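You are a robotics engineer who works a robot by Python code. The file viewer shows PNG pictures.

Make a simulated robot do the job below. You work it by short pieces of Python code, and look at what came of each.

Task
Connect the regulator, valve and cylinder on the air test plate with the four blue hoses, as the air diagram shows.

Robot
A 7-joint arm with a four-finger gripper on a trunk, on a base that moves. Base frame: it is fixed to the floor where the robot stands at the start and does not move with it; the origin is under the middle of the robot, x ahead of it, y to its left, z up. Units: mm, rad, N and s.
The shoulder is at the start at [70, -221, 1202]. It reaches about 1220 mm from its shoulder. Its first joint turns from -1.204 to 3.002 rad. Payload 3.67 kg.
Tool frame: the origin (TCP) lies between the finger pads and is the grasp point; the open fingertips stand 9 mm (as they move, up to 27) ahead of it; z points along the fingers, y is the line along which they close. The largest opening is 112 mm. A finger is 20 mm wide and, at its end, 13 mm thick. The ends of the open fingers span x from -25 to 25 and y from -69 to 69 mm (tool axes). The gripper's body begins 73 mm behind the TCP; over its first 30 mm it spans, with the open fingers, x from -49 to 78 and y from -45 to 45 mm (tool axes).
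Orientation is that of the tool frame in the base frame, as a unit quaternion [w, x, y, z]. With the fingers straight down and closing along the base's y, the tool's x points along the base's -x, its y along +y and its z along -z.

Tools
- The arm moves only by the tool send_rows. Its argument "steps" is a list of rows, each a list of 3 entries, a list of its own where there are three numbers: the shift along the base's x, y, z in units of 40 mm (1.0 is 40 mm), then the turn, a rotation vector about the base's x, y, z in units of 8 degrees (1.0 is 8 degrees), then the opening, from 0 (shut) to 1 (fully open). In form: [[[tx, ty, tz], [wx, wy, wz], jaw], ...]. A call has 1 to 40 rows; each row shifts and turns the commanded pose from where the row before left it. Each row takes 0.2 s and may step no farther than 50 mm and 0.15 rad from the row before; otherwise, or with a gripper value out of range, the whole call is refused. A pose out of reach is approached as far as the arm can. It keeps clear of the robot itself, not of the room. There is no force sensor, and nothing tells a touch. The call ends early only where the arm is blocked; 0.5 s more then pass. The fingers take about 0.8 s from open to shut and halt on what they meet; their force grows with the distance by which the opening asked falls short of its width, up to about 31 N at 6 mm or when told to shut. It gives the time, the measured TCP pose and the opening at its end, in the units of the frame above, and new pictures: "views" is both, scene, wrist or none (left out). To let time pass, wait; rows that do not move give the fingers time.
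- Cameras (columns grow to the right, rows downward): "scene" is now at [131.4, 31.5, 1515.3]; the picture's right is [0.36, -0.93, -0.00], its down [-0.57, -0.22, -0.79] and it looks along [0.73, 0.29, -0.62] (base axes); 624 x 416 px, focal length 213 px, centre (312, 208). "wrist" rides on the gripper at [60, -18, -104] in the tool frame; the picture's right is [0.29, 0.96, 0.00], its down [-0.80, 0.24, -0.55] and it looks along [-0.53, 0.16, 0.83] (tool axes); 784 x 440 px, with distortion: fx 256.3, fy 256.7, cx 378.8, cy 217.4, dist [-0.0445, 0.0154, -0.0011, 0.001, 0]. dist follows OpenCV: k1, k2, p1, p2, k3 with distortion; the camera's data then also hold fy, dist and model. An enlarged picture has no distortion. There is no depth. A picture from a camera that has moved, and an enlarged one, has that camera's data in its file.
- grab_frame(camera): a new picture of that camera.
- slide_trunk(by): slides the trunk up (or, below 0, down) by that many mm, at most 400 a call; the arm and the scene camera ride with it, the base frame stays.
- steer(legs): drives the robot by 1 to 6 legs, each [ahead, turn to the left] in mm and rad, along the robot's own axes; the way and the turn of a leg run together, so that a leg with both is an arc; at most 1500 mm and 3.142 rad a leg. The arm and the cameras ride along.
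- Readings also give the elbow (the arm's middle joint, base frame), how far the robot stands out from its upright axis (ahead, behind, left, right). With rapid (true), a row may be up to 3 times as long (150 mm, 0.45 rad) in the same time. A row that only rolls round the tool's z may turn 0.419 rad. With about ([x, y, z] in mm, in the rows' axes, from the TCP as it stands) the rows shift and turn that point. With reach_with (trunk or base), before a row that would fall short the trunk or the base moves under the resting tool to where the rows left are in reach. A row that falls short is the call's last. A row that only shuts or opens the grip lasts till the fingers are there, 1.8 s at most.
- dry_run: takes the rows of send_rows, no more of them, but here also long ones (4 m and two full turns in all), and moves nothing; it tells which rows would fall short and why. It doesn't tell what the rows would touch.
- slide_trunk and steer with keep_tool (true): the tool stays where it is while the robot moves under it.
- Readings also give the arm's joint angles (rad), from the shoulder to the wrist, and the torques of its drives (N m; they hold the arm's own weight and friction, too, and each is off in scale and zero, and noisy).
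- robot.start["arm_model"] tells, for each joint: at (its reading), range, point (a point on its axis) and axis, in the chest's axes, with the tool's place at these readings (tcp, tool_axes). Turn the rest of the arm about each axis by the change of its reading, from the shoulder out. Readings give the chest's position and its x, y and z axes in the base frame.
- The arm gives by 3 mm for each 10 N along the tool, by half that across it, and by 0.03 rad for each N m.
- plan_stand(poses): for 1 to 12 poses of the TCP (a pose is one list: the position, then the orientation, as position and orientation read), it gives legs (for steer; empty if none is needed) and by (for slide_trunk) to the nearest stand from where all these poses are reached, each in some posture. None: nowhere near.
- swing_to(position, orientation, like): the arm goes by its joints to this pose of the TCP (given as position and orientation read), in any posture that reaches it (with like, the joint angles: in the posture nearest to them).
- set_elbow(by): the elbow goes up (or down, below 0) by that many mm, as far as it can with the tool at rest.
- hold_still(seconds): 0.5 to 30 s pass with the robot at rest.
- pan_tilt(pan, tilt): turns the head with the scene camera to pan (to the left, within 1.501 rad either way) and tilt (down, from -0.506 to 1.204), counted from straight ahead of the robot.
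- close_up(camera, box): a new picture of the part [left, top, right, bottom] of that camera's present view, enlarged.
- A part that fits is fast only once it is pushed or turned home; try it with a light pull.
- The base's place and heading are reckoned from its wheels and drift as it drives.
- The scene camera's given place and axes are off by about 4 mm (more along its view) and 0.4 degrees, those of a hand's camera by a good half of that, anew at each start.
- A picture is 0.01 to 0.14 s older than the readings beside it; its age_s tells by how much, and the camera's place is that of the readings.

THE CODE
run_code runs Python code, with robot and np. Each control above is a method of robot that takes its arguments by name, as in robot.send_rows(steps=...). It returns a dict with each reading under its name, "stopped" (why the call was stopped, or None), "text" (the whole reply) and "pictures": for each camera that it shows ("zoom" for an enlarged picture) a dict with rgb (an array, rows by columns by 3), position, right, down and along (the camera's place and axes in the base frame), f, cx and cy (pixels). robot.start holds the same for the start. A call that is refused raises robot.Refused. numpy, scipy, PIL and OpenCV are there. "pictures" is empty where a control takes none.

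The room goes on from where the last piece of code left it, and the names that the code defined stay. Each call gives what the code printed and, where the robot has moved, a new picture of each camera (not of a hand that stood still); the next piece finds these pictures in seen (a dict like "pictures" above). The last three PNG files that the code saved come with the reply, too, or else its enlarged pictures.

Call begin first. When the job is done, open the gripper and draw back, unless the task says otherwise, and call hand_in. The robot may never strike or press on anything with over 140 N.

Request:
begin()

```text
The code runs in /workdir/runs/start0.
t: 0.0
position: [496.4, 207.6, 1229.2]
orientation: [0.0, 0.0, 1.0, 0.0]
finger_gap: 112.0
joint angles: [2.906, -0.185, 0.789, 1.869, -0.047, -0.977, 0.831]
joint torques: [22.73, 22.01, 0.17, -15.37, 0.19, -0.07, -0.03]
elbow: [212.3, -100.6, 1689.7]
trunk travel left (down, up): [-650.0, 190.0]
robot x, y, heading: [1.8, -1.9, -0.002]
stands out: [564.0, 280.0, 300.0, 300.0]
chest position: [0.6, 1.1, 1202.4]
chest axes: [[1.0, 0.0, -0.0001], [0.0, 1.0, 0.0001], [0.0001, -0.0001, 1.0]]
head pan, tilt: [0.372, 0.665]
at 0 s; pictures: scene, wrist
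```

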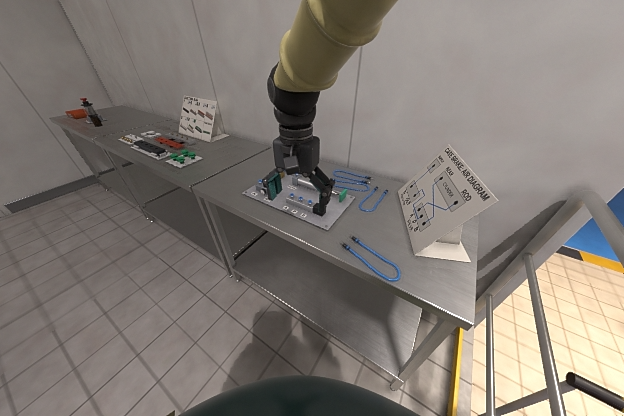

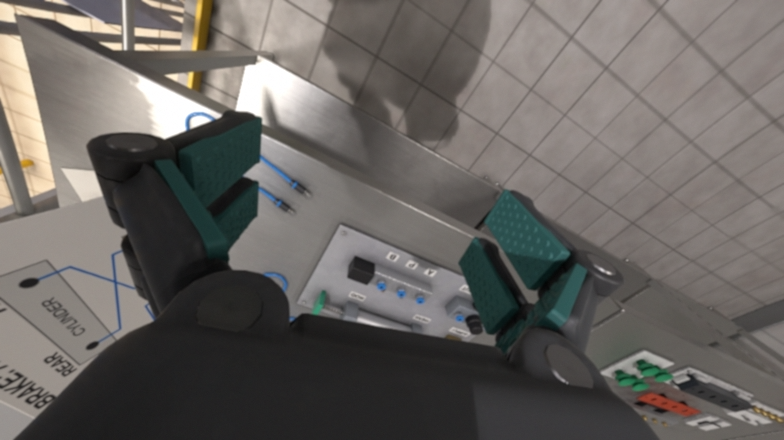

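```python
import numpy as np, json
from PIL import Image
print({k:v for k,v in robot.start.items() if k not in('pictures','text')})
r=robot.close_up(camera='scene',box=[385,135,515,265])
print(r['text'])
r=robot.close_up(camera='scene',box=[230,150,410,290])
for k,v in robot.start['pictures'].items(): print(k,{a:b for a,b in v.items() if a!='rgb'})
```

```text
{'stopped': None, 't': 0.0, 'position': [496.4, 207.6, 1229.2], 'orientation': [0.0, 0.0, 1.0, 0.0], 'finger_gap': 112.0, 'joint angles': [2.906, -0.185, 0.789, 1.869, -0.047, -0.977, 0.831], 'joint torques': [22.73, 22.01, 0.17, -15.37, 0.19, -0.07, -0.03], 'elbow': [212.3, -100.6, 1689.7], 'trunk travel left (down, up)': [-650.0, 190.0], 'robot x, y, heading': [1.8, -1.9, -0.002], 'stands out': [564.0, 280.0, 300.0, 300.0], 'chest position': [0.6, 1.1, 1202.4], 'chest axes': [[1.0, 0.0, -0.0001], [0.0, 1.0, 0.0001], [0.0001, -0.0001, 1.0]], 'head pan, tilt': [0.372, 0.665], 'arm_model': {'at': [2.90615, -0.18535, 0.78837, 1.8689, -0.04712, -0.97721, 0.83095], 'range': [[-1.15192, 2.96706], [-0.40143, 2.56563], [-2.56563, 2.56563], [0.03491, 2.51327], [-2.86234, 2.86234], [-2.00713, 2.00713], [-3.00197, 3.00197]], 'point': [[69.9, -136.1, 0.1], [69.9, -221.4, 0.1], [105.6, -192.6, 149.2], [213.0, -100.1, 486.4], [313.9, 7.9, 430.8], [496.3, 207.7, 248.2], [496.3, 207.7, 193.2]], 'axis': [[0.0, -1.0, 0.0001], [0.9724, 0.0, -0.2332], [0.2292, 0.1843, 0.9558], [-0.72, 0.6929, 0.039], [0.5589, 0.6122, -0.5594], [0.7386, -0.6742, 0.0001], [0.0001, -0.0001, -1.0]], 'slides': [False, False, False, False, False, False, False], 'tcp': [496.3, 207.7, 26.7], 'tool_axes': [[-1.0, 0.0, -0.0001], [0.0, 1.0, -0.0001], [0.0001, -0.0001, -1.0]]}}
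3.20 times; it has an f, cx and cy of its own
scene {'position': array([ 131.4,   31.5, 1515.3]), 'right': array([ 3.630e-01, -9.318e-01, -1.000e-04]), 'down': array([-0.5749, -0.2239, -0.787 ]), 'along': array([ 0.7333,  0.2857, -0.617 ]), 'f': 213.2, 'cx': 312.0, 'cy': 208.0, 'age_s': 0.038}
wrist {'position': array([ 437.6,  188.5, 1333.7]), 'right': array([-2.881e-01,  9.576e-01, -5.000e-04]), 'down': array([0.7977, 0.2402, 0.5531]), 'along': array([ 0.5298,  0.159 , -0.8331]), 'f': 256.3, 'cx': 378.8, 'cy': 217.4, 'fy': 256.7, 'dist': array([-0.0445,  0.0154, -0.0011,  0.001 ,  0.    ]), 'model': 'radial', 'age_s': 0.032}
at 0 s; pictures: 002_zoom.png, 003_zoom.png
```

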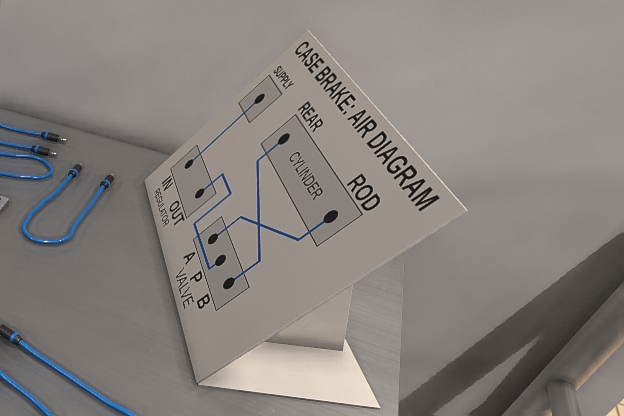

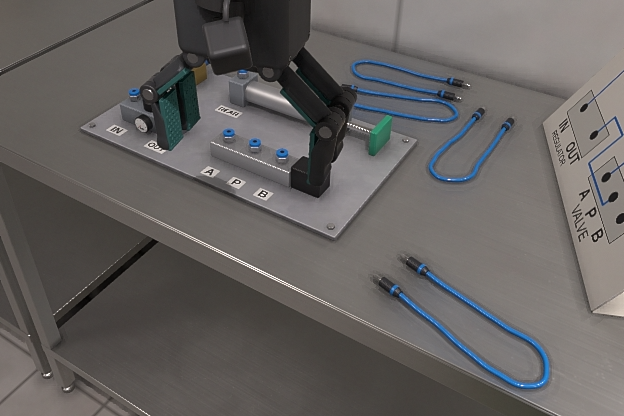

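```python
import cv2
from scipy.spatial.transform import Rotation as Rot
def q2R(q): return Rot.from_quat([q[1],q[2],q[3],q[0]]).as_matrix()
def R2q(R):
    q=Rot.from_matrix(R).as_quat(); return [q[3],q[0],q[1],q[2]]
def ray(p,u,v):
    if p.get('dist') is not None and 'dist' in p:
        K=np.array([[p['f'],0,p['cx']],[0,p.get('fy',p['f']),p['cy']],[0,0,1.]])
        x,y=cv2.undistortPointsIter(np.array([[[u,v]]],float),K,np.array(p['dist'],float),None,None,(cv2.TERM_CRITERIA_COUNT|cv2.TERM_CRITERIA_EPS,50,1e-9))[0,0]
    else:
        x=(u-p['cx'])/p['f']; y=(v-p['cy'])/p.get('fy',p['f'])
    d=np.array(p['along'])+x*np.array(p['right'])+y*np.array(p['down'])
    return np.array(p['position'],float),d/np.linalg.norm(d)
def onz(p,u,v,z):
    o,d=ray(p,u,v); return o+d*(z-o[2])/d[2]
def tri(obs):
    A=np.zeros((3,3));b=np.zeros(3);rs=[]
    for p,u,v in obs:
        o,d=ray(p,u,v);M=np.eye(3)-np.outer(d,d);A+=M;b+=M@o;rs.append((o,M))
    X=np.linalg.solve(A,b)
    return X,[round(float(np.linalg.norm(M@(X-o))),2) for o,M in rs]
def proj(p,X):
    d=np.array(X,float)-np.array(p['position'])
    z=d@np.array(p['along']);x=d@np.array(p['right'])/z;y=d@np.array(p['down'])/z
    if p.get('dist') is not None:
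        k1,k2,p1,p2,k3=p['dist'];r2=x*x+y*y;f=1+k1*r2+k2*r2*r2+k3*r2**3
        x,y=x*f+2*p1*x*y+p2*(r2+2*x*x),y*f+p1*(r2+2*y*y)+2*p2*x*y
    return np.array([p['cx']+p['f']*x,p['cy']+p.get('fy',p['f'])*y])
np.set_printoptions(precision=2,suppress=True,linewidth=150)
S=robot.start['pictures']['scene'];W=robot.start['pictures']['wrist']
print(tri([(S,326,229),(W,341,225)]))
print(tri([(S,353,197),(W,298,304)]))
print(tri([(S,473,326),(W,18,16)]))
r=robot.close_up(camera='scene',box=[400,150,480,235])
print({a:b for a,b in r['pictures']['zoom'].items() if a!='rgb'})
```

```text
(array([737.05, 203.44, 918.69]), [3.71, 3.71])
(array([976.43, 150.13, 937.79]), [6.12, 6.12])
(array([ 542.33, -291.38,  893.52]), [3.64, 3.64])
{'position': array([ 131.4,   31.5, 1515.3]), 'right': array([ 0.36, -0.93, -0.  ]), 'down': array([-0.57, -0.22, -0.79]), 'along': array([ 0.73,  0.29, -0.62]), 'f': 1043.4, 'cx': -314.4, 'cy': 283.9, 'age_s': 0.038}
at 0 s; pictures: 004_zoom.png
```

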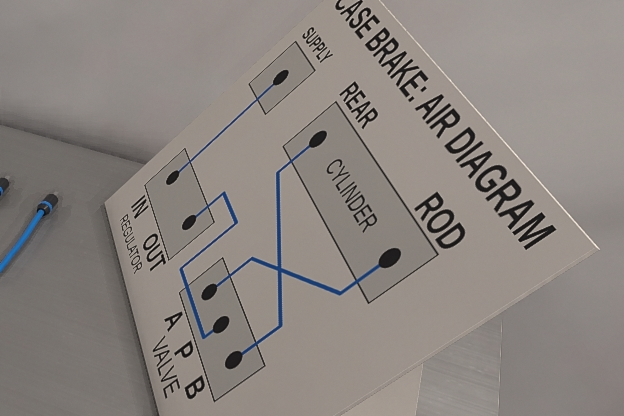

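```python
for n,uv in dict(corner=(473,326),edge1=(192,186),edge2=(330,255),back=(365,168),back2=(478,213),plate1=(243,193),plate2=(328,230),plate3=(355,197),h1a=(343,246),h1b=(353,238),h1c=(395,280),h2a=(377,187),h2b=(387,190),h2c=(365,211),h3=(371,178),h3b=(335,171),h4=(368,184),diag=(417,256),diag2=(470,261)).items():
    print(n,onz(S,*uv,900))
print(onz(S,395,385,0),onz(S,237,279,0))
```

```text
corner [ 534.27 -285.24  900.  ]
edge1 [807.08 988.53 900.  ]
edge2 [627.38 154.23 900.  ]
back [1352.38  157.44  900.  ]
back2 [1101.94 -399.39  900.  ]
plate1 [850.42 692.18 900.  ]
plate2 [749.34 201.29 900.  ]
plate3 [1023.98  148.19  900.  ]
h1a [686.84 121.12 900.  ]
h1b [742.01  94.91 900.  ]
h1c [605.67 -74.91 900.  ]
h2a [1158.51   58.49  900.  ]
h2b [1147.83    5.59  900.  ]
h2c [930.23  81.37 900.  ]
h3 [1242.99  103.62  900.  ]
h3b [1248.49  318.43  900.  ]
h4 [1171.62  108.53  900.  ]
diag [ 737.72 -141.74  900.  ]
diag2 [ 782.04 -317.14  900.  ]
[ 605.32 -282.12    0.  ] [845.31 960.5    0.  ]
at 0 s; pictures: none, as the robot has not moved
```

```python
th=-0.211
n=np.array([np.cos(th),np.sin(th)]);t=np.array([-np.sin(th),np.cos(th)])
g=190*n+570*t
a=np.arctan2(g[1],g[0]);d=np.linalg.norm(g)
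r=robot.steer(legs=[[0,float(a)],[float(d),0],[0,float(th-a)]])
print(r['text'])
r=robot.pan_tilt(pan=0,tilt=0.75)
print(r['text'])
```

```text
t: 9.2
position: [851.9, 596.4, 1228.0]
orientation: [0.0, 0.118, 0.993, 0.001]
finger_gap: 112.0
joint angles: [2.906, -0.187, 0.789, 1.868, -0.047, -0.977, 0.831]
joint torques: [22.89, 22.14, -0.08, -15.38, 0.05, -0.13, -0.11]
elbow: [501.8, 361.6, 1686.7]
trunk travel left (down, up): [-650.0, 190.0]
robot x, y, heading: [321.7, 505.4, -0.235]
stands out: [565.0, 280.0, 300.0, 300.0]
chest position: [320.5, 508.3, 1201.2]
chest axes: [[0.9724, -0.2333, -0.0001], [0.2333, 0.9724, -0.0003], [0.0002, 0.0003, 1.0]]
head pan, tilt: [0.372, 0.665]
t: 10.4
position: [851.7, 596.4, 1228.0]
orientation: [0.0, 0.117, 0.993, 0.001]
finger_gap: 112.0
joint angles: [2.906, -0.187, 0.789, 1.869, -0.047, -0.977, 0.831]
joint torques: [22.76, 22.7, 0.42, -15.47, 0.18, -0.05, -0.12]
elbow: [501.8, 361.6, 1686.7]
trunk travel left (down, up): [-650.0, 190.0]
robot x, y, heading: [321.7, 505.4, -0.233]
stands out: [565.0, 280.0, 300.0, 300.0]
chest position: [320.4, 507.9, 1201.2]
chest axes: [[0.9726, -0.2323, -0.0001], [0.2323, 0.9726, 0.0001], [0.0001, -0.0001, 1.0]]
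head pan, tilt: [-0.002, 0.752]
at 10 s; pictures: scene, wrist
```

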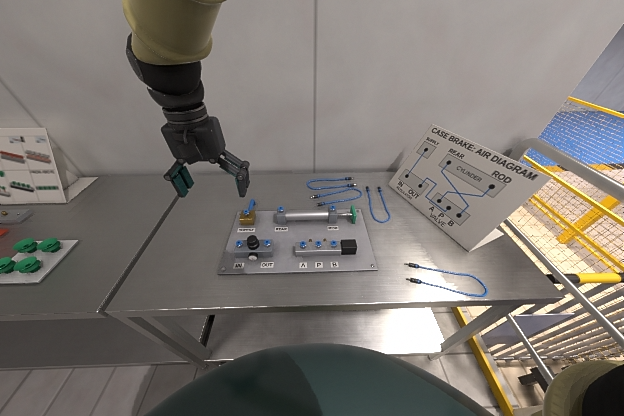

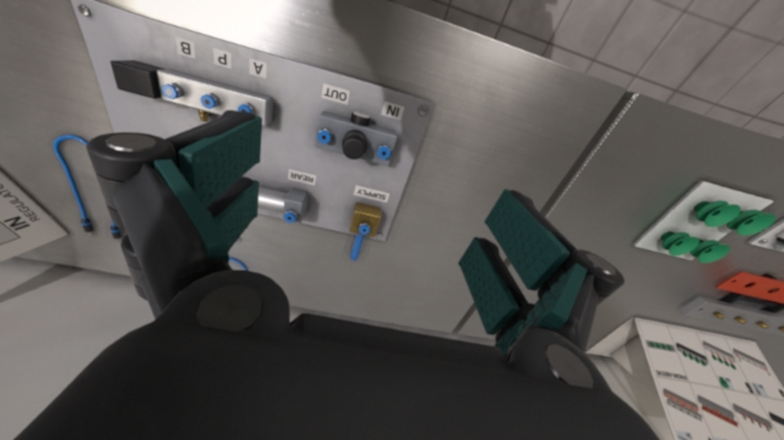

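```python
S1=seen['scene'];W1=seen['wrist']
print({a:b for a,b in S1.items() if a!='rgb'})
def zoom(cam,box):
    return robot.close_up(camera=cam,box=[float(b) for b in box])['pictures']['zoom']
Z1=zoom('scene',[215,190,335,280]);Z2=zoom('scene',[285,165,405,265]);Z3=zoom('wrist',[260,80,460,270])
```

```text
{'position': array([ 449.9,  477.7, 1507.8]), 'right': array([-0.23, -0.97, -0.  ]), 'down': array([-0.66,  0.16, -0.73]), 'along': array([ 0.71, -0.17, -0.68]), 'f': 213.2, 'cx': 312.0, 'cy': 208.0, 'age_s': 0.044}
at 10 s; pictures: 008_zoom.png, 009_zoom.png, 010_zoom.png
```

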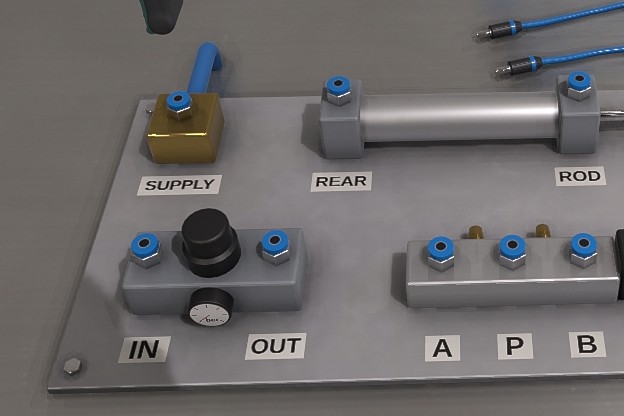

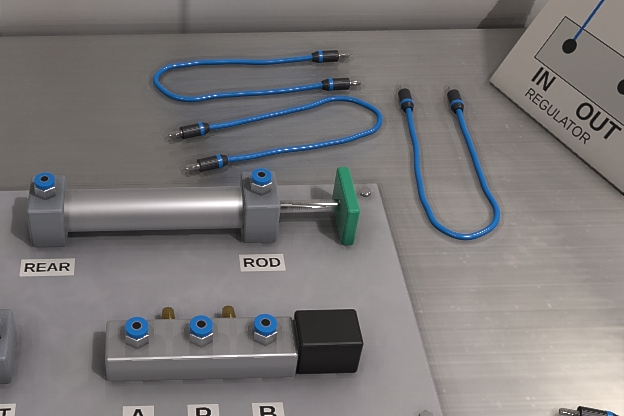

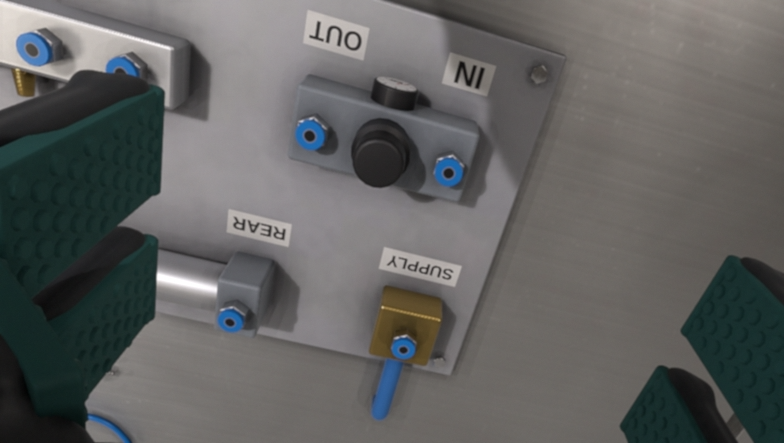

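```python
for n_,o in dict(IN=[(Z1,145,243),(Z3,449,172)],OUT=[(Z1,275,240),(Z3,310,135)],SUP=[(Z1,178,98),(Z3,403,349)],REAR=[(Z1,338,83),(Z3,229,321)],P=[(Z1,512,245),(Z3,33,49)],pl=[(Z1,48,388),(Z3,565,56)],pl2=[(Z1,141,94),(Z3,451,374)]).items():
    print(n_,tri(o))
print([onz(S1,*uv,900) for uv in [(105,312),(562,297),(219,274),(378,269)]])
for uv in [(345,55),(355,84),(175,137),(192,169),(403,88),(451,88)]: print(onz(Z2,*uv,900))
print(onz(S1,405,264,900),onz(S1,406,280,900))
state={}
def upd(r):
    state['p']=np.array(r['position'],float);state['R']=q2R(r['orientation']);state['gap']=r['finger_gap'];state['q']=np.array(r['joint angles']);state['r']=r
    return r
upd(r if 'position' in r else robot.hold_still(seconds=0.5))
print(state['p'],state['R'])
```

```text
IN (array([921.53, 608.23, 953.81]), [0.02, 0.02])
OUT (array([901.52, 518.79, 955.89]), [0.51, 0.51])
SUP (array([1067.2 ,  582.71,  954.04]), [1.33, 1.33])
REAR (array([1035.01,  455.24,  972.59]), [1.48, 1.48])
P (array([860.88, 357.71, 953.01]), [0.67, 0.67])
pl (array([854.7 , 683.  , 902.22]), [0.06, 0.06])
pl2 (array([1126.89,  624.26,  910.24]), [0.89, 0.89])
[array([808.25, 975.6 , 900.  ]), array([ 547.56, -287.48,  900.  ]), array([855.18, 680.28, 900.  ]), array([754.85, 187.59, 900.  ])]
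[1242.52   80.84  900.  ]
[1186.78   90.73  900.  ]
[1144.46  310.58  900.  ]
[1091.74  305.51  900.  ]
[1167.16   40.98  900.  ]
[1154.52  -11.59  900.  ]
[751.09  93.79 900.  ] [700.03 121.27 900.  ]
[ 851.7  596.4 1228. ] [[-0.97  0.23  0.  ]
 [ 0.23  0.97  0.  ]
 [ 0.    0.   -1.  ]]
at 10 s; pictures: none, as the robot has not moved
```

```python
th=-0.205
N=np.array([np.cos(th),np.sin(th),0]);T=np.array([-np.sin(th),np.cos(th),0]);Zu=np.array([0,0,1.])
def W2(n,t,z): return n*N+t*T+z*Zu
def NT(p): p=np.array(p);return np.array([p@N,p@T,p[2]])
jaw=[1.0]
def mkrows(p0,R0,p1,R1,j,step=35,rstep=0.12):
    dp=np.array(p1)-p0;rv=Rot.from_matrix(R1@R0.T).as_rotvec()
    k=int(max(1,np.ceil(np.linalg.norm(dp)/step),np.ceil(np.linalg.norm(rv)/rstep)))
    return [[(dp/k/40).tolist(),(rv/k/np.radians(8)).tolist(),float(j)] for _ in range(k)]
def go(p=None,R=None,j=None,step=35,rstep=0.12,views='none',quiet=False,**kw):
    if p is None:p=state['p']
    if R is None:R=state['R']
    if j is not None: jaw[0]=j
    rows=mkrows(state['p'],state['R'],p,R,jaw[0],step,rstep)
    while rows:
        r=upd(robot.send_rows(steps=rows[:40],views=views if len(rows)<=40 else 'none',**kw));rows=rows[40:]
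        if r['stopped']: print('STOP',r['stopped']);break
    e=state['p']-p;er=Rot.from_matrix(state['R']@R.T).as_rotvec()
    if not quiet: print('at',NT(state['p']),'err',NT(e),'rerr',np.round(er,3),'gap',state['gap'],'q',state['q'],'elb',NT(r['elbow']).round())
    return r
def dry(p,R):
    return robot.dry_run(steps=mkrows(state['p'],state['R'],p,R,jaw[0],200,0.5))['text']
def Rz_(az):return Rot.from_rotvec([0,0,az]).as_matrix()
def ori(az,tilt,flip=False):
    # az: heading of 'forward' (from N, to left); tilt: tool z leans toward forward; camera behind (flip False) or in front
    f=np.cos(az)*N+np.sin(az)*T
    z=-np.cos(tilt)*Zu+np.sin(tilt)*f
    x=-np.cos(tilt)*f-np.sin(tilt)*Zu
    if flip:x=-x
    return np.array([x,np.cross(z,x),z]).T
for k,p in dict(IN=[921.5,608,954],OUT=[901.5,518.8,956],SUP=[1067,583,954],REAR=[1035,455,972],P=[861,358,953],h1=[725,107,900],h3=[1242,81,900],h4=[1144,310,900],h2=[1167,41,900],base=[321.7,505.4,0]).items():print(k,NT(p))
r=go(W2(790,700,1090),ori(0,-0.2),views='wrist')
V={}
V['a']=(r['pictures']['wrist'],state['p'].copy(),state['R'].copy())
```

```text
IN [778.44 782.86 954.  ]
OUT [777.01 691.45 956.  ]
SUP [925.98 788.   954.  ]
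REAR [920.71 656.16 972.  ]
P [770.09 525.78 953.  ]
h1 [688.04 252.35 900.  ]
h3 [1199.5   332.13  900.  ]
h4 [1056.94  536.39  900.  ]
h2 [1134.22  277.7   900.  ]
base [212.08 560.3    0.  ]
at [ 791.12  697.76 1090.9 ] err [ 1.12 -2.24  0.9 ] rerr [ 0. -0. -0.] gap 112.0 q [ 2.54 -0.11  0.69  1.82 -0.22 -0.95  0.78] elb [ 587.  411. 1610.]
at 12 s; pictures: scene, wrist
```

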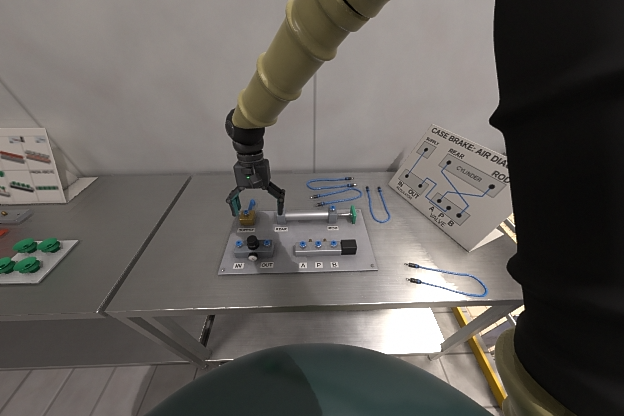

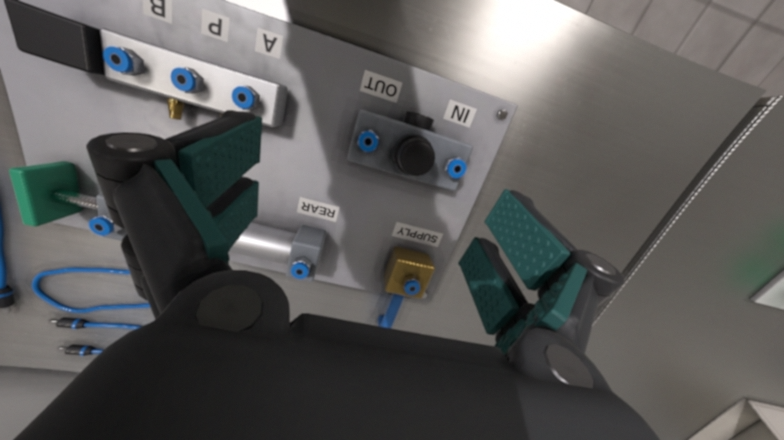

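```python
P0=dict(IN=W2(778,783,954),OUT=W2(777,691,955),SUP=W2(926,788,954),REAR=W2(921,656,972),P=W2(770,526,953),A=W2(771,572,953),B=W2(769,480,953),ROD=W2(918,480,972))
def zoomat(cam,pic,X,half=None):
    uv=proj(pic,X);H,Wd=pic['rgb'].shape[:2]
    hw=half or Wd/12;hh=hw*H/Wd
    u=min(max(uv[0],hw),Wd-hw);v=min(max(uv[1],hh),H-hh)
    return zoom(cam,[u-hw,v-hh,u+hw,v+hh])
pic=V['a'][0]
for k in P0: print(k,proj(pic,P0[k]))
z=zoomat('wrist',pic,P0['OUT']);print({a:b for a,b in z.items() if a!='rgb'});z=zoomat('wrist',pic,P0['P']);z=zoomat('wrist',pic,P0['SUP'])
print(repr(pic['position']),pic['right'].tolist())
```

```text
IN [454.99 168.52]
OUT [367.52 141.45]
SUP [411.6  286.01]
REAR [300.32 268.66]
P [185.24  79.66]
A [239.8   96.87]
B [126.51  60.73]
ROD [121.51 227.39]
{'position': array([ 874.2,  511.8, 1206. ]), 'right': array([-0.08,  0.99,  0.06]), 'down': array([0.92, 0.05, 0.39]), 'along': array([ 0.38,  0.09, -0.92]), 'f': 1522.3, 'cx': 460.4, 'cy': 675.6, 'age_s': 0.017}
array([ 874.2,  511.8, 1206. ]) [-0.0816, 0.9948, 0.0598]
at 12 s; pictures: 013_zoom.png, 014_zoom.png, 015_zoom.png
```

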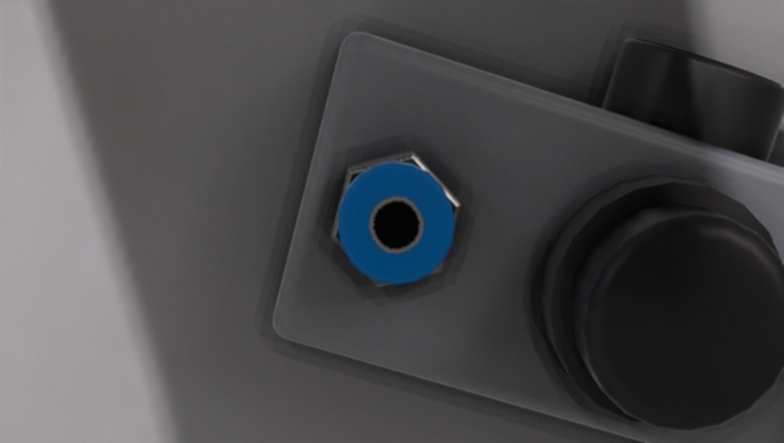

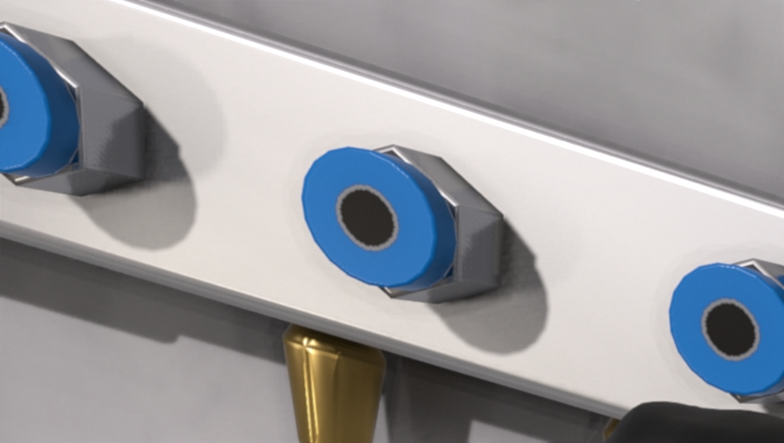

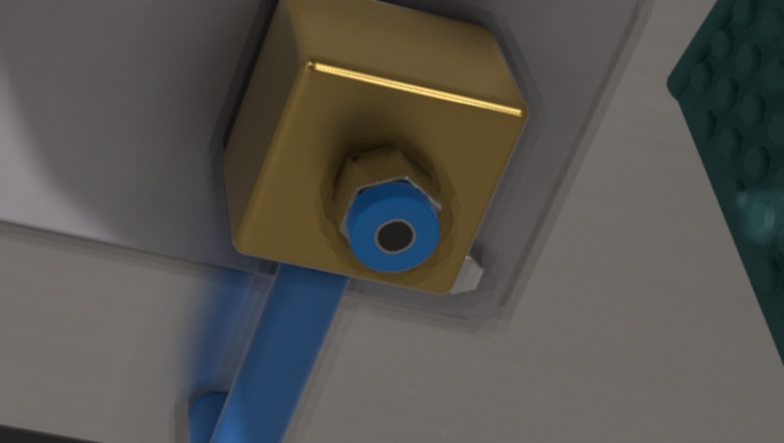

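```python
def bluemask(rgb):
    a=rgb.astype(int);return ((a[...,2]-a[...,0]>35)&(a[...,2]>a[...,1]+8)&(a[...,2]>1.5*a[...,0])).astype(np.uint8)
def findhole(z,X,maxd=200):
    m=bluemask(z['rgb']);cs,h=cv2.findContours(m,cv2.RETR_CCOMP,cv2.CHAIN_APPROX_NONE)
    uv=proj(z,X);best=None
    if h is None:return None
    for c,hh in zip(cs,h[0]):
        if hh[3]<0 or len(c)<30:continue
        e=cv2.fitEllipse(c);A=cv2.contourArea(c)
        if abs(A/(np.pi*e[1][0]*e[1][1]/4)-1)>0.05:continue
        dist=(np.array(X)-z['position'])@z['along']
        if not 6<max(e[1])*dist/z['f']<13:continue
        d=np.linalg.norm(np.array(e[0])-uv)
        if d<maxd and (best is None or d<best[0]):best=(d,e)
    return best and best[1]
OBS=[]
def survey(tag,names=None):
    r=upd(robot.hold_still(seconds=0.5))
    pic=robot.grab_frame(camera='wrist')['pictures']['wrist'];V[tag]=(pic,state['p'].copy(),state['R'].copy());got=[]
    for k in names or P0:
        uv=proj(pic,P0[k])
        if not(15<uv[0]<770 and 15<uv[1]<330):continue
        z=zoomat('wrist',pic,P0[k]);e=findhole(z,P0[k])
        if e:
            OBS.append(dict(tag=tag,k=k,z={a:b for a,b in z.items() if a!='rgb'},uv=e[0],e=e,p=state['p'].copy(),R=state['R'].copy()));got.append(k)
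    print(tag,got)
survey('a')
for tag,p,R in [('b',W2(860,720,1050),ori(0,-0.1)),('c',W2(860,570,1060),ori(0,-0.15)),('d',W2(850,500,1050),ori(0.4,0.2)),('e',W2(850,640,1060),ori(0,0.35)),('f',W2(850,740,1050),ori(0.6,0.3))]:
    go(p,R);survey(tag)
for k in P0:
    o=[(x['z'],*x['uv']) for x in OBS if x['k']==k]
    if len(o)>1:
        X,res=tri(o);print(k,NT(X),res)
Image.fromarray(np.vstack([np.hstack([V[a][0]['rgb'],V[b][0]['rgb']]) for a,b in ['bc','de']])).save('m.png')
```

```text
a ['IN', 'OUT', 'SUP', 'REAR', 'P', 'A', 'B', 'ROD']
at [ 860.49  720.76 1049.5 ] err [ 0.49  0.76 -0.5 ] rerr [ 0.    0.01 -0.  ] gap 112.0 q [ 2.44 -0.19  0.64  1.68 -0.27 -0.9   0.78] elb [ 624.  451. 1572.]
b ['IN', 'OUT', 'SUP', 'REAR']
at [ 857.38  570.68 1058.9 ] err [-2.62  0.68 -1.1 ] rerr [ 0.   -0.01  0.  ] gap 112.0 q [ 2.49  0.02  0.53  1.85 -0.35 -0.89  0.66] elb [ 611.  337. 1596.]
c ['IN', 'OUT', 'REAR', 'P', 'A']
at [ 850.55  498.89 1048.9 ] err [ 0.55 -1.11 -1.1 ] rerr [-0.  0.  0.] gap 112.0 q [ 2.61  0.11  0.42  2.1  -0.65 -0.45  0.44] elb [ 561.  291. 1631.]
d ['OUT', 'REAR', 'P', 'A', 'ROD']
at [ 849.42  642.87 1060.4 ] err [-0.58  2.87  0.4 ] rerr [0. 0. 0.] gap 112.0 q [ 2.57 -0.05  0.67  2.04 -1.07 -0.55  1.46] elb [ 578.  379. 1620.]
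e ['REAR', 'ROD']
at [ 852.    736.56 1049.8 ] err [ 2.   -3.44 -0.2 ] rerr [-0.    0.01 -0.  ] gap 112.0 q [ 2.36  0.02  0.87  1.91 -1.11 -0.65  0.89] elb [ 653.  344. 1556.]
f ['IN', 'SUP', 'REAR']
IN [775.82 779.46 965.84] [1.65, 2.12, 1.02, 1.2]
OUT [775.36 690.46 965.15] [1.43, 1.9, 1.24, 1.13]
SUP [920.74 784.51 965.  ] [1.43, 1.64, 0.88]
REAR [919.27 655.78 978.22] [1.58, 0.65, 0.51, 0.36, 0.63, 0.69]
P [768.99 525.97 958.04] [1.63, 1.23, 0.45]
A [769.24 576.18 958.51] [1.59, 1.17, 0.48]
ROD [919.99 463.69 975.97] [0.89, 0.15, 1.0]
at 24 s; pictures: scene, wrist, m.png
```

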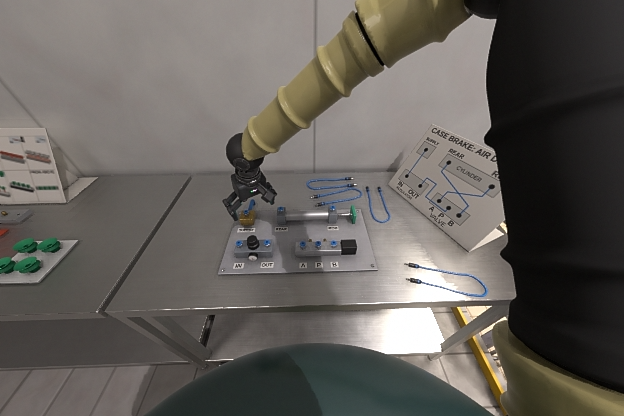

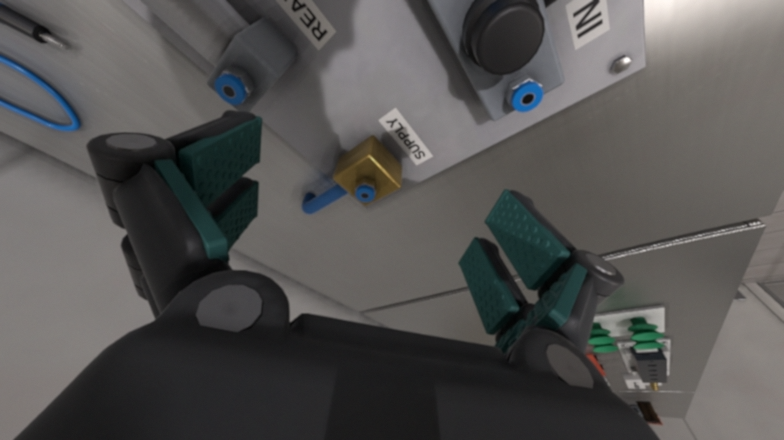

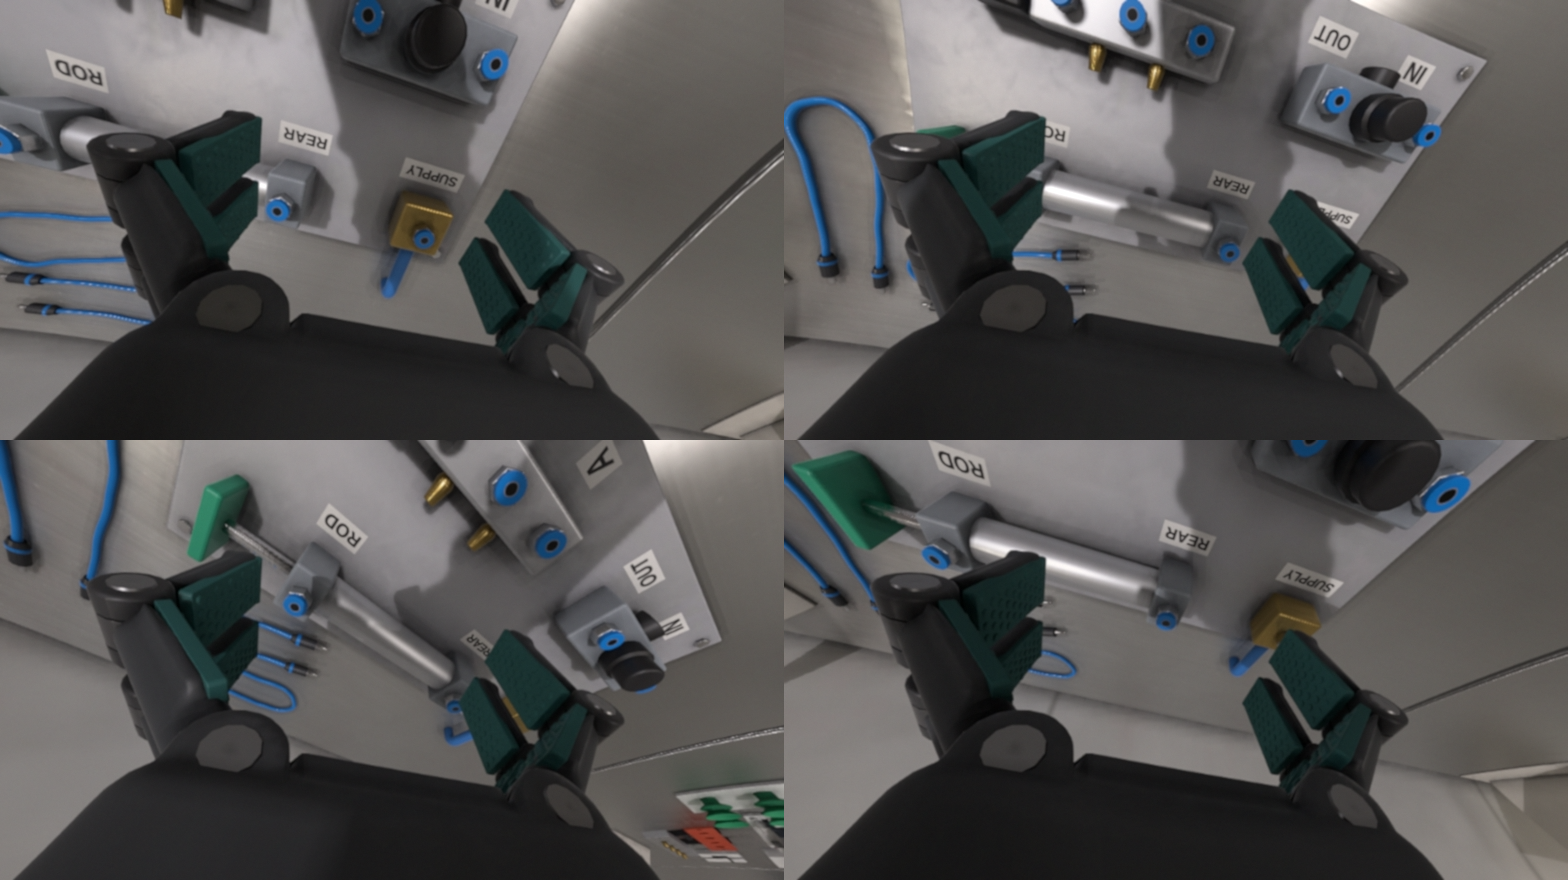

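```python
for k in P0:
    o=[(x['z'],*x['uv']) for x in OBS if x['k']==k]
    if len(o)>1: P0[k]=tri(o)[0]
P0['B']=W2(769,476,958.3)
for tag,p,R in [('g',W2(760,730,1060),ori(-0.2,0.3)),('h',W2(750,560,1040),ori(0.0,0.35)),('i',W2(790,500,1050),ori(0.0,-0.25)),('j',W2(770,500,1050),ori(1.0,0.2)),('k',W2(800,600,1110),ori(1.2,0.0)),('l',W2(820,580,1150),ori(0.3,0.0))]:
    go(p,R);survey(tag);print('  after hold',NT(state['p']-p))
from scipy.optimize import least_squares
names=list(P0)
def camR(z):
    M=np.array([z['right'],z['down'],z['along']]).T;U,_,Vt=np.linalg.svd(M);return U@Vt
def BA(OBS,sp=0.4,sr=0.002):
    tags=sorted({o['tag'] for o in OBS})
    def res(x):
        out=[];dr=Rot.from_rotvec(x[:3]).as_matrix();dt=x[3:6];Pn=x[6:6+3*len(names)].reshape(-1,3);vv=x[6+3*len(names):].reshape(-1,6)
        for o in OBS:
            z=o['z'];v=vv[tags.index(o['tag'])];Rc=Rot.from_rotvec(v[:3]).as_matrix()@camR(z);c=z['position']+Rc@dt+v[3:];Rc=Rc@dr
            d=Rc.T@(Pn[names.index(o['k'])]-c)
            out+=[(z['cx']+z['f']*d[0]/d[2]-o['uv'][0])/1.0,(z['cy']+z['f']*d[1]/d[2]-o['uv'][1])/1.0]
        return np.r_[out,(vv[:,:3]/sr).ravel(),(vv[:,3:]/sp).ravel(),x[:3]/0.005,x[3:6]/3]
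    x0=np.r_[np.zeros(6),np.array([P0[k] for k in names]).ravel(),np.zeros(6*len(tags))]
    s=least_squares(res,x0,x_scale='jac',loss='soft_l1',f_scale=2);x=s.x
    print('rms px',np.sqrt(np.mean(s.fun[:2*len(OBS)]**2)),'rot mrad',x[:3]*1000,'dt',x[3:6])
    C=np.linalg.inv(s.jac.T@s.jac);print('sd',np.sqrt(np.diag(C))[:3]*1000,np.sqrt(np.diag(C))[3:9])
    for t_,v in zip(tags,x[6+3*len(names):].reshape(-1,6)):print(t_,v[:3]*1000,v[3:])
    return x[:3],x[3:6],{k:x[6+3*i:9+3*i] for i,k in enumerate(names)}
cr,ct,PP=BA(OBS)
for k in PP:print(k,NT(PP[k]))
```

```text
at [ 759.66  730.23 1058.8 ] err [-0.34  0.23 -1.2 ] rerr [ 0. -0. -0.] gap 112.0 q [ 2.63 -0.2   0.84  2.04 -0.93 -0.65  1.74] elb [ 546.  460. 1631.]
g ['IN', 'OUT', 'SUP', 'REAR', 'P', 'A']
  after hold [ 0.03  0.41 -1.5 ]
at [ 748.22  562.19 1039.6 ] err [-1.78  2.19 -0.4 ] rerr [-0.   -0.01 -0.01] gap 112.0 q [ 2.75 -0.09  0.56  2.34 -1.27 -0.32  1.71] elb [ 503.  399. 1665.]
h ['IN', 'OUT', 'REAR', 'P', 'A', 'B', 'ROD']
  after hold [-1.52  2.44 -0.6 ]
at [ 792.37  498.23 1052.  ] err [ 2.37 -1.77  2.  ] rerr [0.01 0.   0.01] gap 112.0 q [ 2.38  0.36  0.71  2.01 -0.69 -1.05  0.91] elb [ 627.  167. 1541.]
i ['OUT', 'P', 'A', 'B', 'ROD']
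  after hold [ 2.82 -1.98  1.6 ]
at [ 767.13  499.73 1050.2 ] err [-2.87 -0.27  0.2 ] rerr [-0.01 -0.   -0.  ] gap 112.0 q [ 2.41  0.54  0.78  2.27 -1.2  -0.78  0.33] elb [ 595.   88. 1530.]
j ['OUT', 'SUP', 'REAR', 'P', 'A', 'B']
  after hold [-2.71 -0.04  0.  ]
at [ 801.63  598.62 1108.7 ] err [ 1.63 -1.38 -1.3 ] rerr [ 0.  0. -0.] gap 112.0 q [ 2.35  0.32  0.98  2.   -0.94 -1.07  0.06] elb [ 645.  196. 1539.]
k ['IN', 'OUT', 'SUP', 'REAR', 'P', 'A']
  after hold [ 1.35 -1.54 -1.2 ]
at [ 819.13  584.18 1153.4 ] err [-0.87  4.18  3.4 ] rerr [0. 0. 0.] gap 112.0 q [ 2.5   0.26  0.84  1.95 -0.74 -1.03  0.76] elb [ 595.  220. 1597.]
l ['IN', 'OUT', 'SUP', 'REAR', 'P', 'A']
  after hold [-1.08  4.24  3.7 ]
rms px 0.26051966596693044 rot mrad [ 3.44 -4.27  1.74] dt [ 1.22 -2.23  2.74]
sd [1.7  1.49 1.49] [0.45 0.6  0.71 0.49 0.52 0.82]
a [-0.77  0.15 -0.73] [-0.05 -0.7  -0.24]
b [ 2.46  0.31 -0.17] [-0.21  0.6   1.28]
c [ 0.15 -2.93  0.18] [ 0.92 -0.23 -0.73]
d [-0.58  1.24 -0.45] [-0.22  0.28 -0.62]
e [-0.55  1.19  0.08] [-0.44  0.23  0.19]
f [-0.51 -0.28 -0.33] [ 0.46  0.11 -0.54]
g [0.1  0.93 0.04] [-0.14 -0.06 -0.2 ]
h [-1.03 -0.98  0.13] [ 0.26 -0.33  0.75]
i [0.66 1.13 0.71] [-0.48 -0.    0.28]
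j [-0.61 -1.31 -0.63] [ 0.14 -0.2   0.11]
k [-1.01  0.34  0.92] [-0.26 -0.17  0.22]
l [ 1.98 -1.73 -1.85] [ 0.26  0.46 -0.09]
IN [775.15 780.86 960.17]
OUT [774.37 690.83 960.16]
SUP [920.23 784.56 960.47]
REAR [919.   655.52 973.49]
P [767.94 525.9  955.04]
A [768.38 575.88 955.09]
B [767.51 475.9  955.  ]
ROD [917.49 463.55 973.34]
at 39 s; pictures: scene, wrist, 126_zoom.png, 127_zoom.png, 128_zoom.png
```

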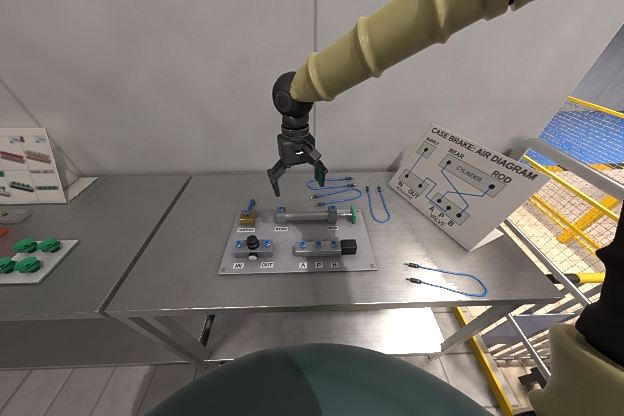

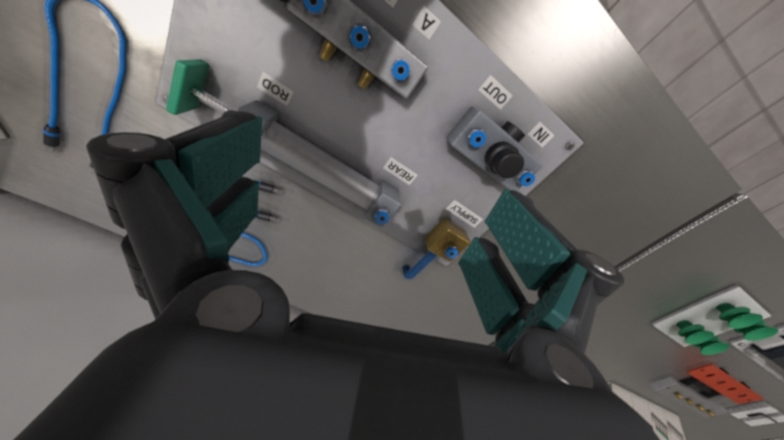

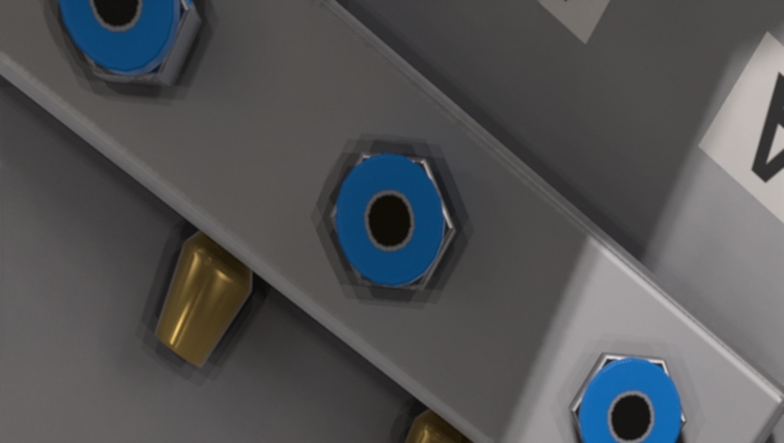

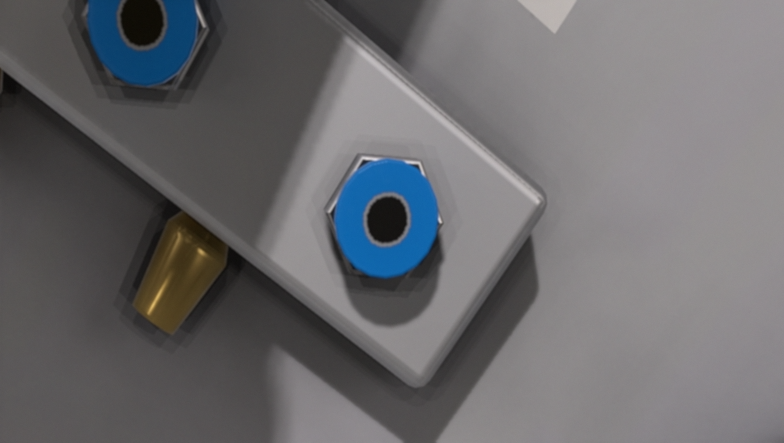

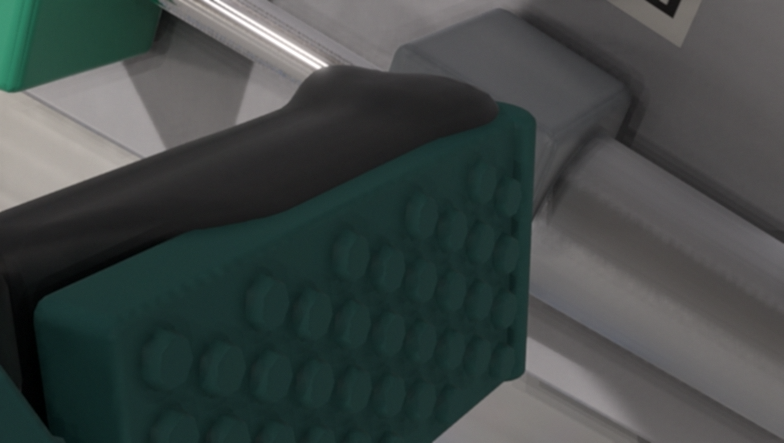

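```python
dRc=Rot.from_rotvec(cr).as_matrix()
def fix(z):
    z=dict(z);Rc=camR(z);z['position']=z['position']+Rc@ct;Rc=Rc@dRc
    z['right'],z['down'],z['along']=Rc.T;return z
cmd=dict(p=W2(820,580,1150),R=ori(0.3,0))
cmd['p']=state['p'].copy();cmd['R']=state['R'].copy()
def go(p=None,R=None,j=None,step=35,rstep=0.12,views='none',quiet=False,pad=0,**kw):
    if p is None:p=cmd['p']
    if R is None:R=cmd['R']
    if j is not None: jaw[0]=j
    p=np.array(p,float)
    rows=mkrows(cmd['p'],cmd['R'],p,R,jaw[0],step,rstep)+[[[0,0,0],[0,0,0],float(jaw[0])]]*pad
    while rows:
        r=upd(robot.send_rows(steps=rows[:40],views=views if len(rows)<=40 else 'none',**kw));rows=rows[40:]
        if r['stopped']: print('STOP',r['stopped']);break
    if r['stopped']: cmd['p']=state['p'].copy();cmd['R']=state['R'].copy()
    else: cmd['p']=p.copy();cmd['R']=R.copy()
    e=state['p']-p;er=Rot.from_matrix(state['R']@R.T).as_rotvec()
    if not quiet: print('at',NT(state['p']),'err',NT(e),'rerr',(NT(er)*1000).round(),'gap',state['gap'],'q',state['q'],'elb',NT(r['elbow']).round())
    return r
r=go(W2(760,560,1150),ori(0,0),j=0.125,pad=5,views='both')
Sx=r['pictures']['scene'];G1=zoomat('scene',Sx,state['p']+[0,0,40],60)
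Wx=r['pictures']['wrist'];G2=zoom('wrist',[230,90,560,330])
Mnom=state['R'].T@camR(Wx);print(Mnom.round(4).tolist(),state['R'].T@(Wx['position']-state['p']))
```

```text
at [ 760.31  558.57 1148.3 ] err [ 0.31 -1.43 -1.7 ] rerr [-2. -0. -1.] gap 14.3 q [ 2.63  0.26  0.77  2.1  -0.68 -0.93  1.05] elb [ 542.  221. 1635.]
[[0.2899, -0.7953, -0.5324], [0.957, 0.2421, 0.1595], [0.0021, -0.5557, 0.8314]] [  59.18  -19.04 -105.47]
at 42 s; pictures: scene, wrist, 131_zoom.png, 132_zoom.png
```

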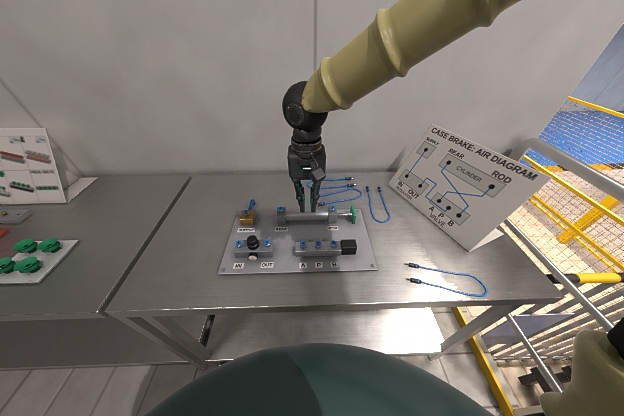

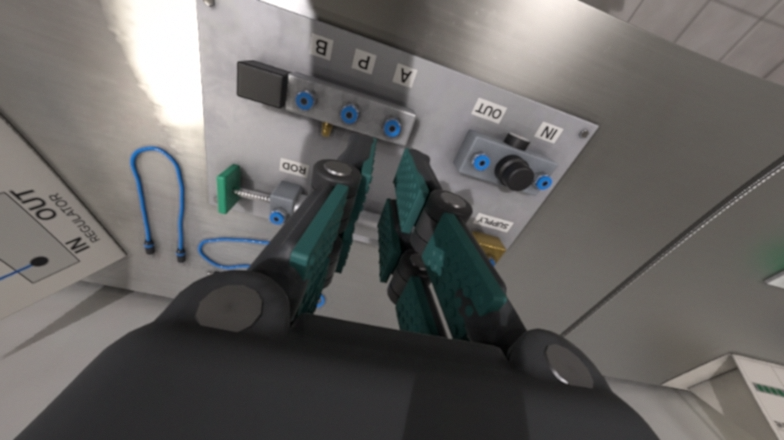

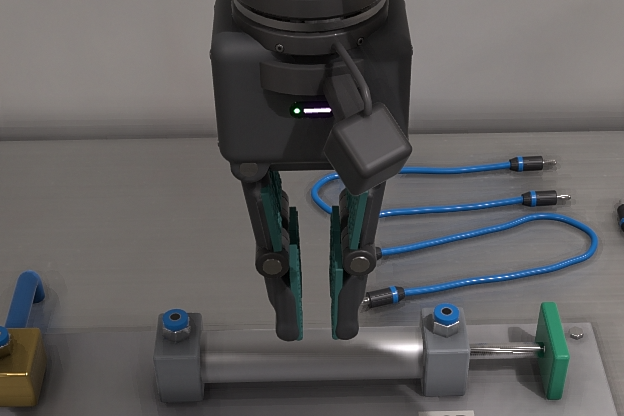

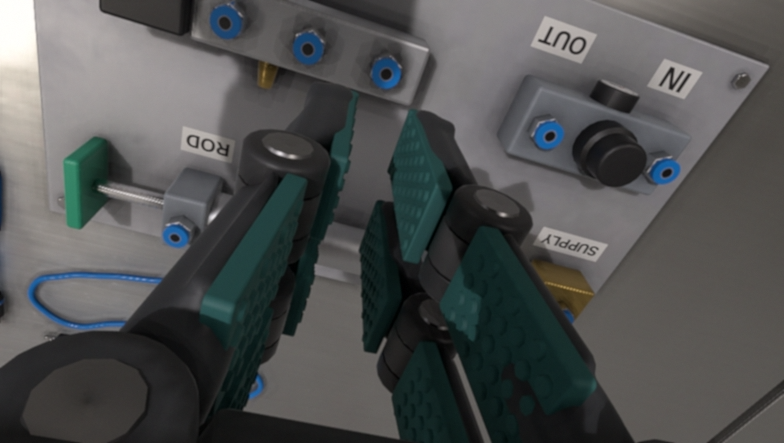

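```python
Ms=[R.T@camR(p) for p,pp,R in V.values()];cs=[R.T@(p['position']-pp) for p,pp,R in V.values()]
Mn=Rot.from_matrix(Ms).mean().as_matrix();cn=np.mean(cs,0);print(Mn.round(4),cn,np.std(cs,0))
Mc=Mn@dRc;cc=cn+Mn@ct;print(cc)
def tz(z):
    z=dict(z);z['position']=cc;z['right'],z['down'],z['along']=Mc.T;return z
def ony(z,u,v,y):
    o,d=ray(tz(z),u,v);return o+d*(y-o[1])/d[1]
for uv in [(413,110),(390,162),(451,187),(415,263),(378,202),(361,238),(400,288),(376,352)]:print(uv,ony(G2,*uv,7.15))
r=go(W2(760,560,1200),ori(np.pi/2,0),views='both')
Sx=r['pictures']['scene'];G3=zoomat('scene',Sx,state['p']+[0,0,70],90)
G3p=(state['p'].copy(),state['R'].copy())
for X in [(0,0,0),(25,-7,27),(-25,-7,27),(78,-45,-73),(-49,-45,-73),(60,-18,-104)]: print(X,proj(G3,state['p']+state['R']@X))
```

```text
[[ 0.29 -0.8  -0.53]
 [ 0.96  0.24  0.16]
 [ 0.   -0.55  0.83]] [  59.76  -18.85 -104.52] [0.89 0.87 0.79]
[  60.44  -17.77 -100.99]
(413, 110) [24.57  7.15 24.12]
(390, 162) [ 5.52  7.15 30.16]
(451, 187) [ 29.38   7.15 -30.24]
(415, 263) [ 11.74   7.15 -29.37]
(378, 202) [-6.99  7.15 26.46]
(361, 238) [-25.99   7.15  33.27]
(400, 288) [  3.35   7.15 -27.23]
(376, 352) [-13.35   7.15 -29.97]
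at [ 760.13  557.   1196.9 ] err [ 0.13 -3.   -3.1 ] rerr [ 5. -7. -0.] gap 14.3 q [ 2.41  0.48  1.11  2.07 -0.92 -1.25 -0.29] elb [ 599.  123. 1548.]
(0, 0, 0) [313.73 296.53]
(25, -7, 27) [348.04 319.72]
(-25, -7, 27) [279.75 320.78]
(78, -45, -73) [426.54 168.42]
(-49, -45, -73) [239.03 170.35]
(60, -18, -104) [407.97 143.85]
at 45 s; pictures: scene, wrist, 135_zoom.png
```

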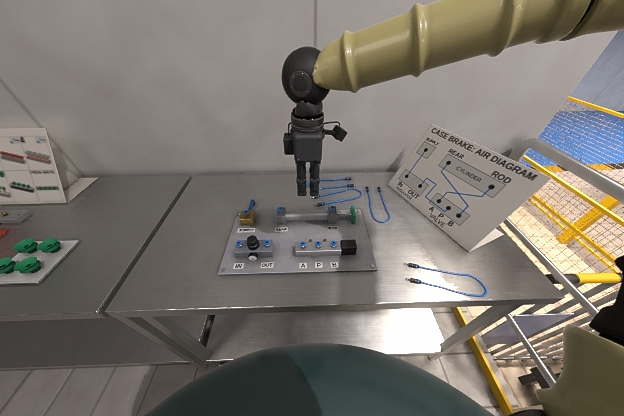

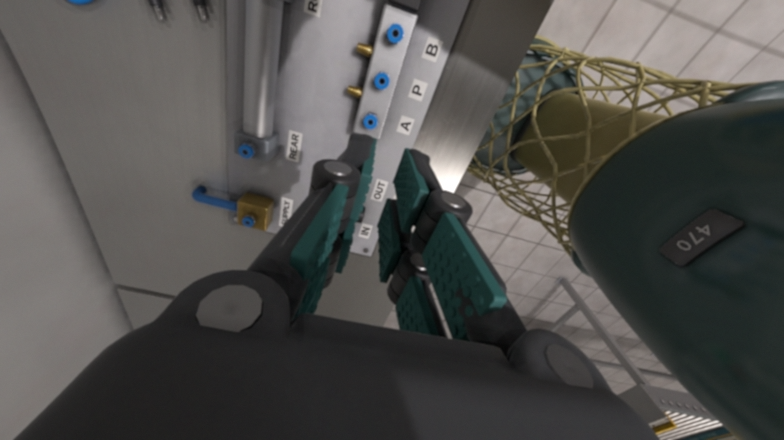

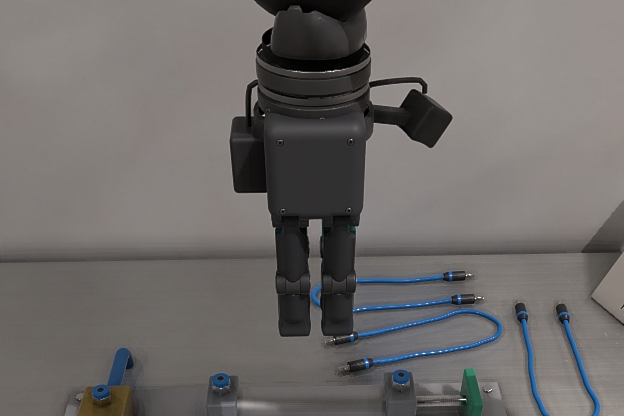

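```python
r=robot.slide_trunk(by=100,keep_tool=True);upd(r);print(r['text'])
cmd['p']=state['p'].copy();cmd['R']=state['R'].copy()
h1=W2(665,255,907)
def snap():
    upd(robot.hold_still(seconds=0.5))
    return robot.grab_frame(camera='wrist')['pictures']['wrist']
def zw(pic,X,half=None): return fix(zoomat('wrist',fix(pic),X,half))
r=go(W2(665,290,1100),ori(np.pi/2,0),j=0.7)
r=go(W2(665,290,1000),ori(np.pi/2,0),j=0.7)
pic=snap();Ha=zw(pic,h1,130)
```

```text
t: 47.3
position: [857.6, 390.9, 1196.6]
orientation: [0.003, -0.63, 0.776, -0.001]
finger_gap: 14.3
joint angles: [2.318, 0.443, 1.03, 2.14, -1.054, -1.112, -0.209]
joint torques: [36.06, -1.97, 13.73, -7.93, 0.13, -0.01, -0.2]
elbow: [649.6, 1.4, 1612.9]
trunk travel left (down, up): [-750.0, 90.0]
robot x, y, heading: [321.7, 505.4, -0.233]
stands out: [602.0, 280.0, 300.0, 506.0]
chest position: [321.1, 508.5, 1299.2]
chest axes: [[0.9726, -0.2323, -0.0002], [0.2323, 0.9726, 0.0003], [0.0001, -0.0003, 1.0]]
head pan, tilt: [-0.002, 0.752]
at [ 665.5   291.99 1100.2 ] err [0.5  1.99 0.2 ] rerr [ 0.  0. -0.] gap 78.3 q [ 2.46  1.05  0.62  2.48 -1.41 -1.18 -0.4 ] elb [ 457. -109. 1499.]
at [ 664.14  289.66 1002.8 ] err [-0.86 -0.34  2.8 ] rerr [-1. -2. -3.] gap 78.3 q [ 2.25  1.    0.56  2.46 -1.66 -1.05 -0.3 ] elb [ 509.  -96. 1464.]
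at 51 s; pictures: scene, wrist, 142_zoom.png
```

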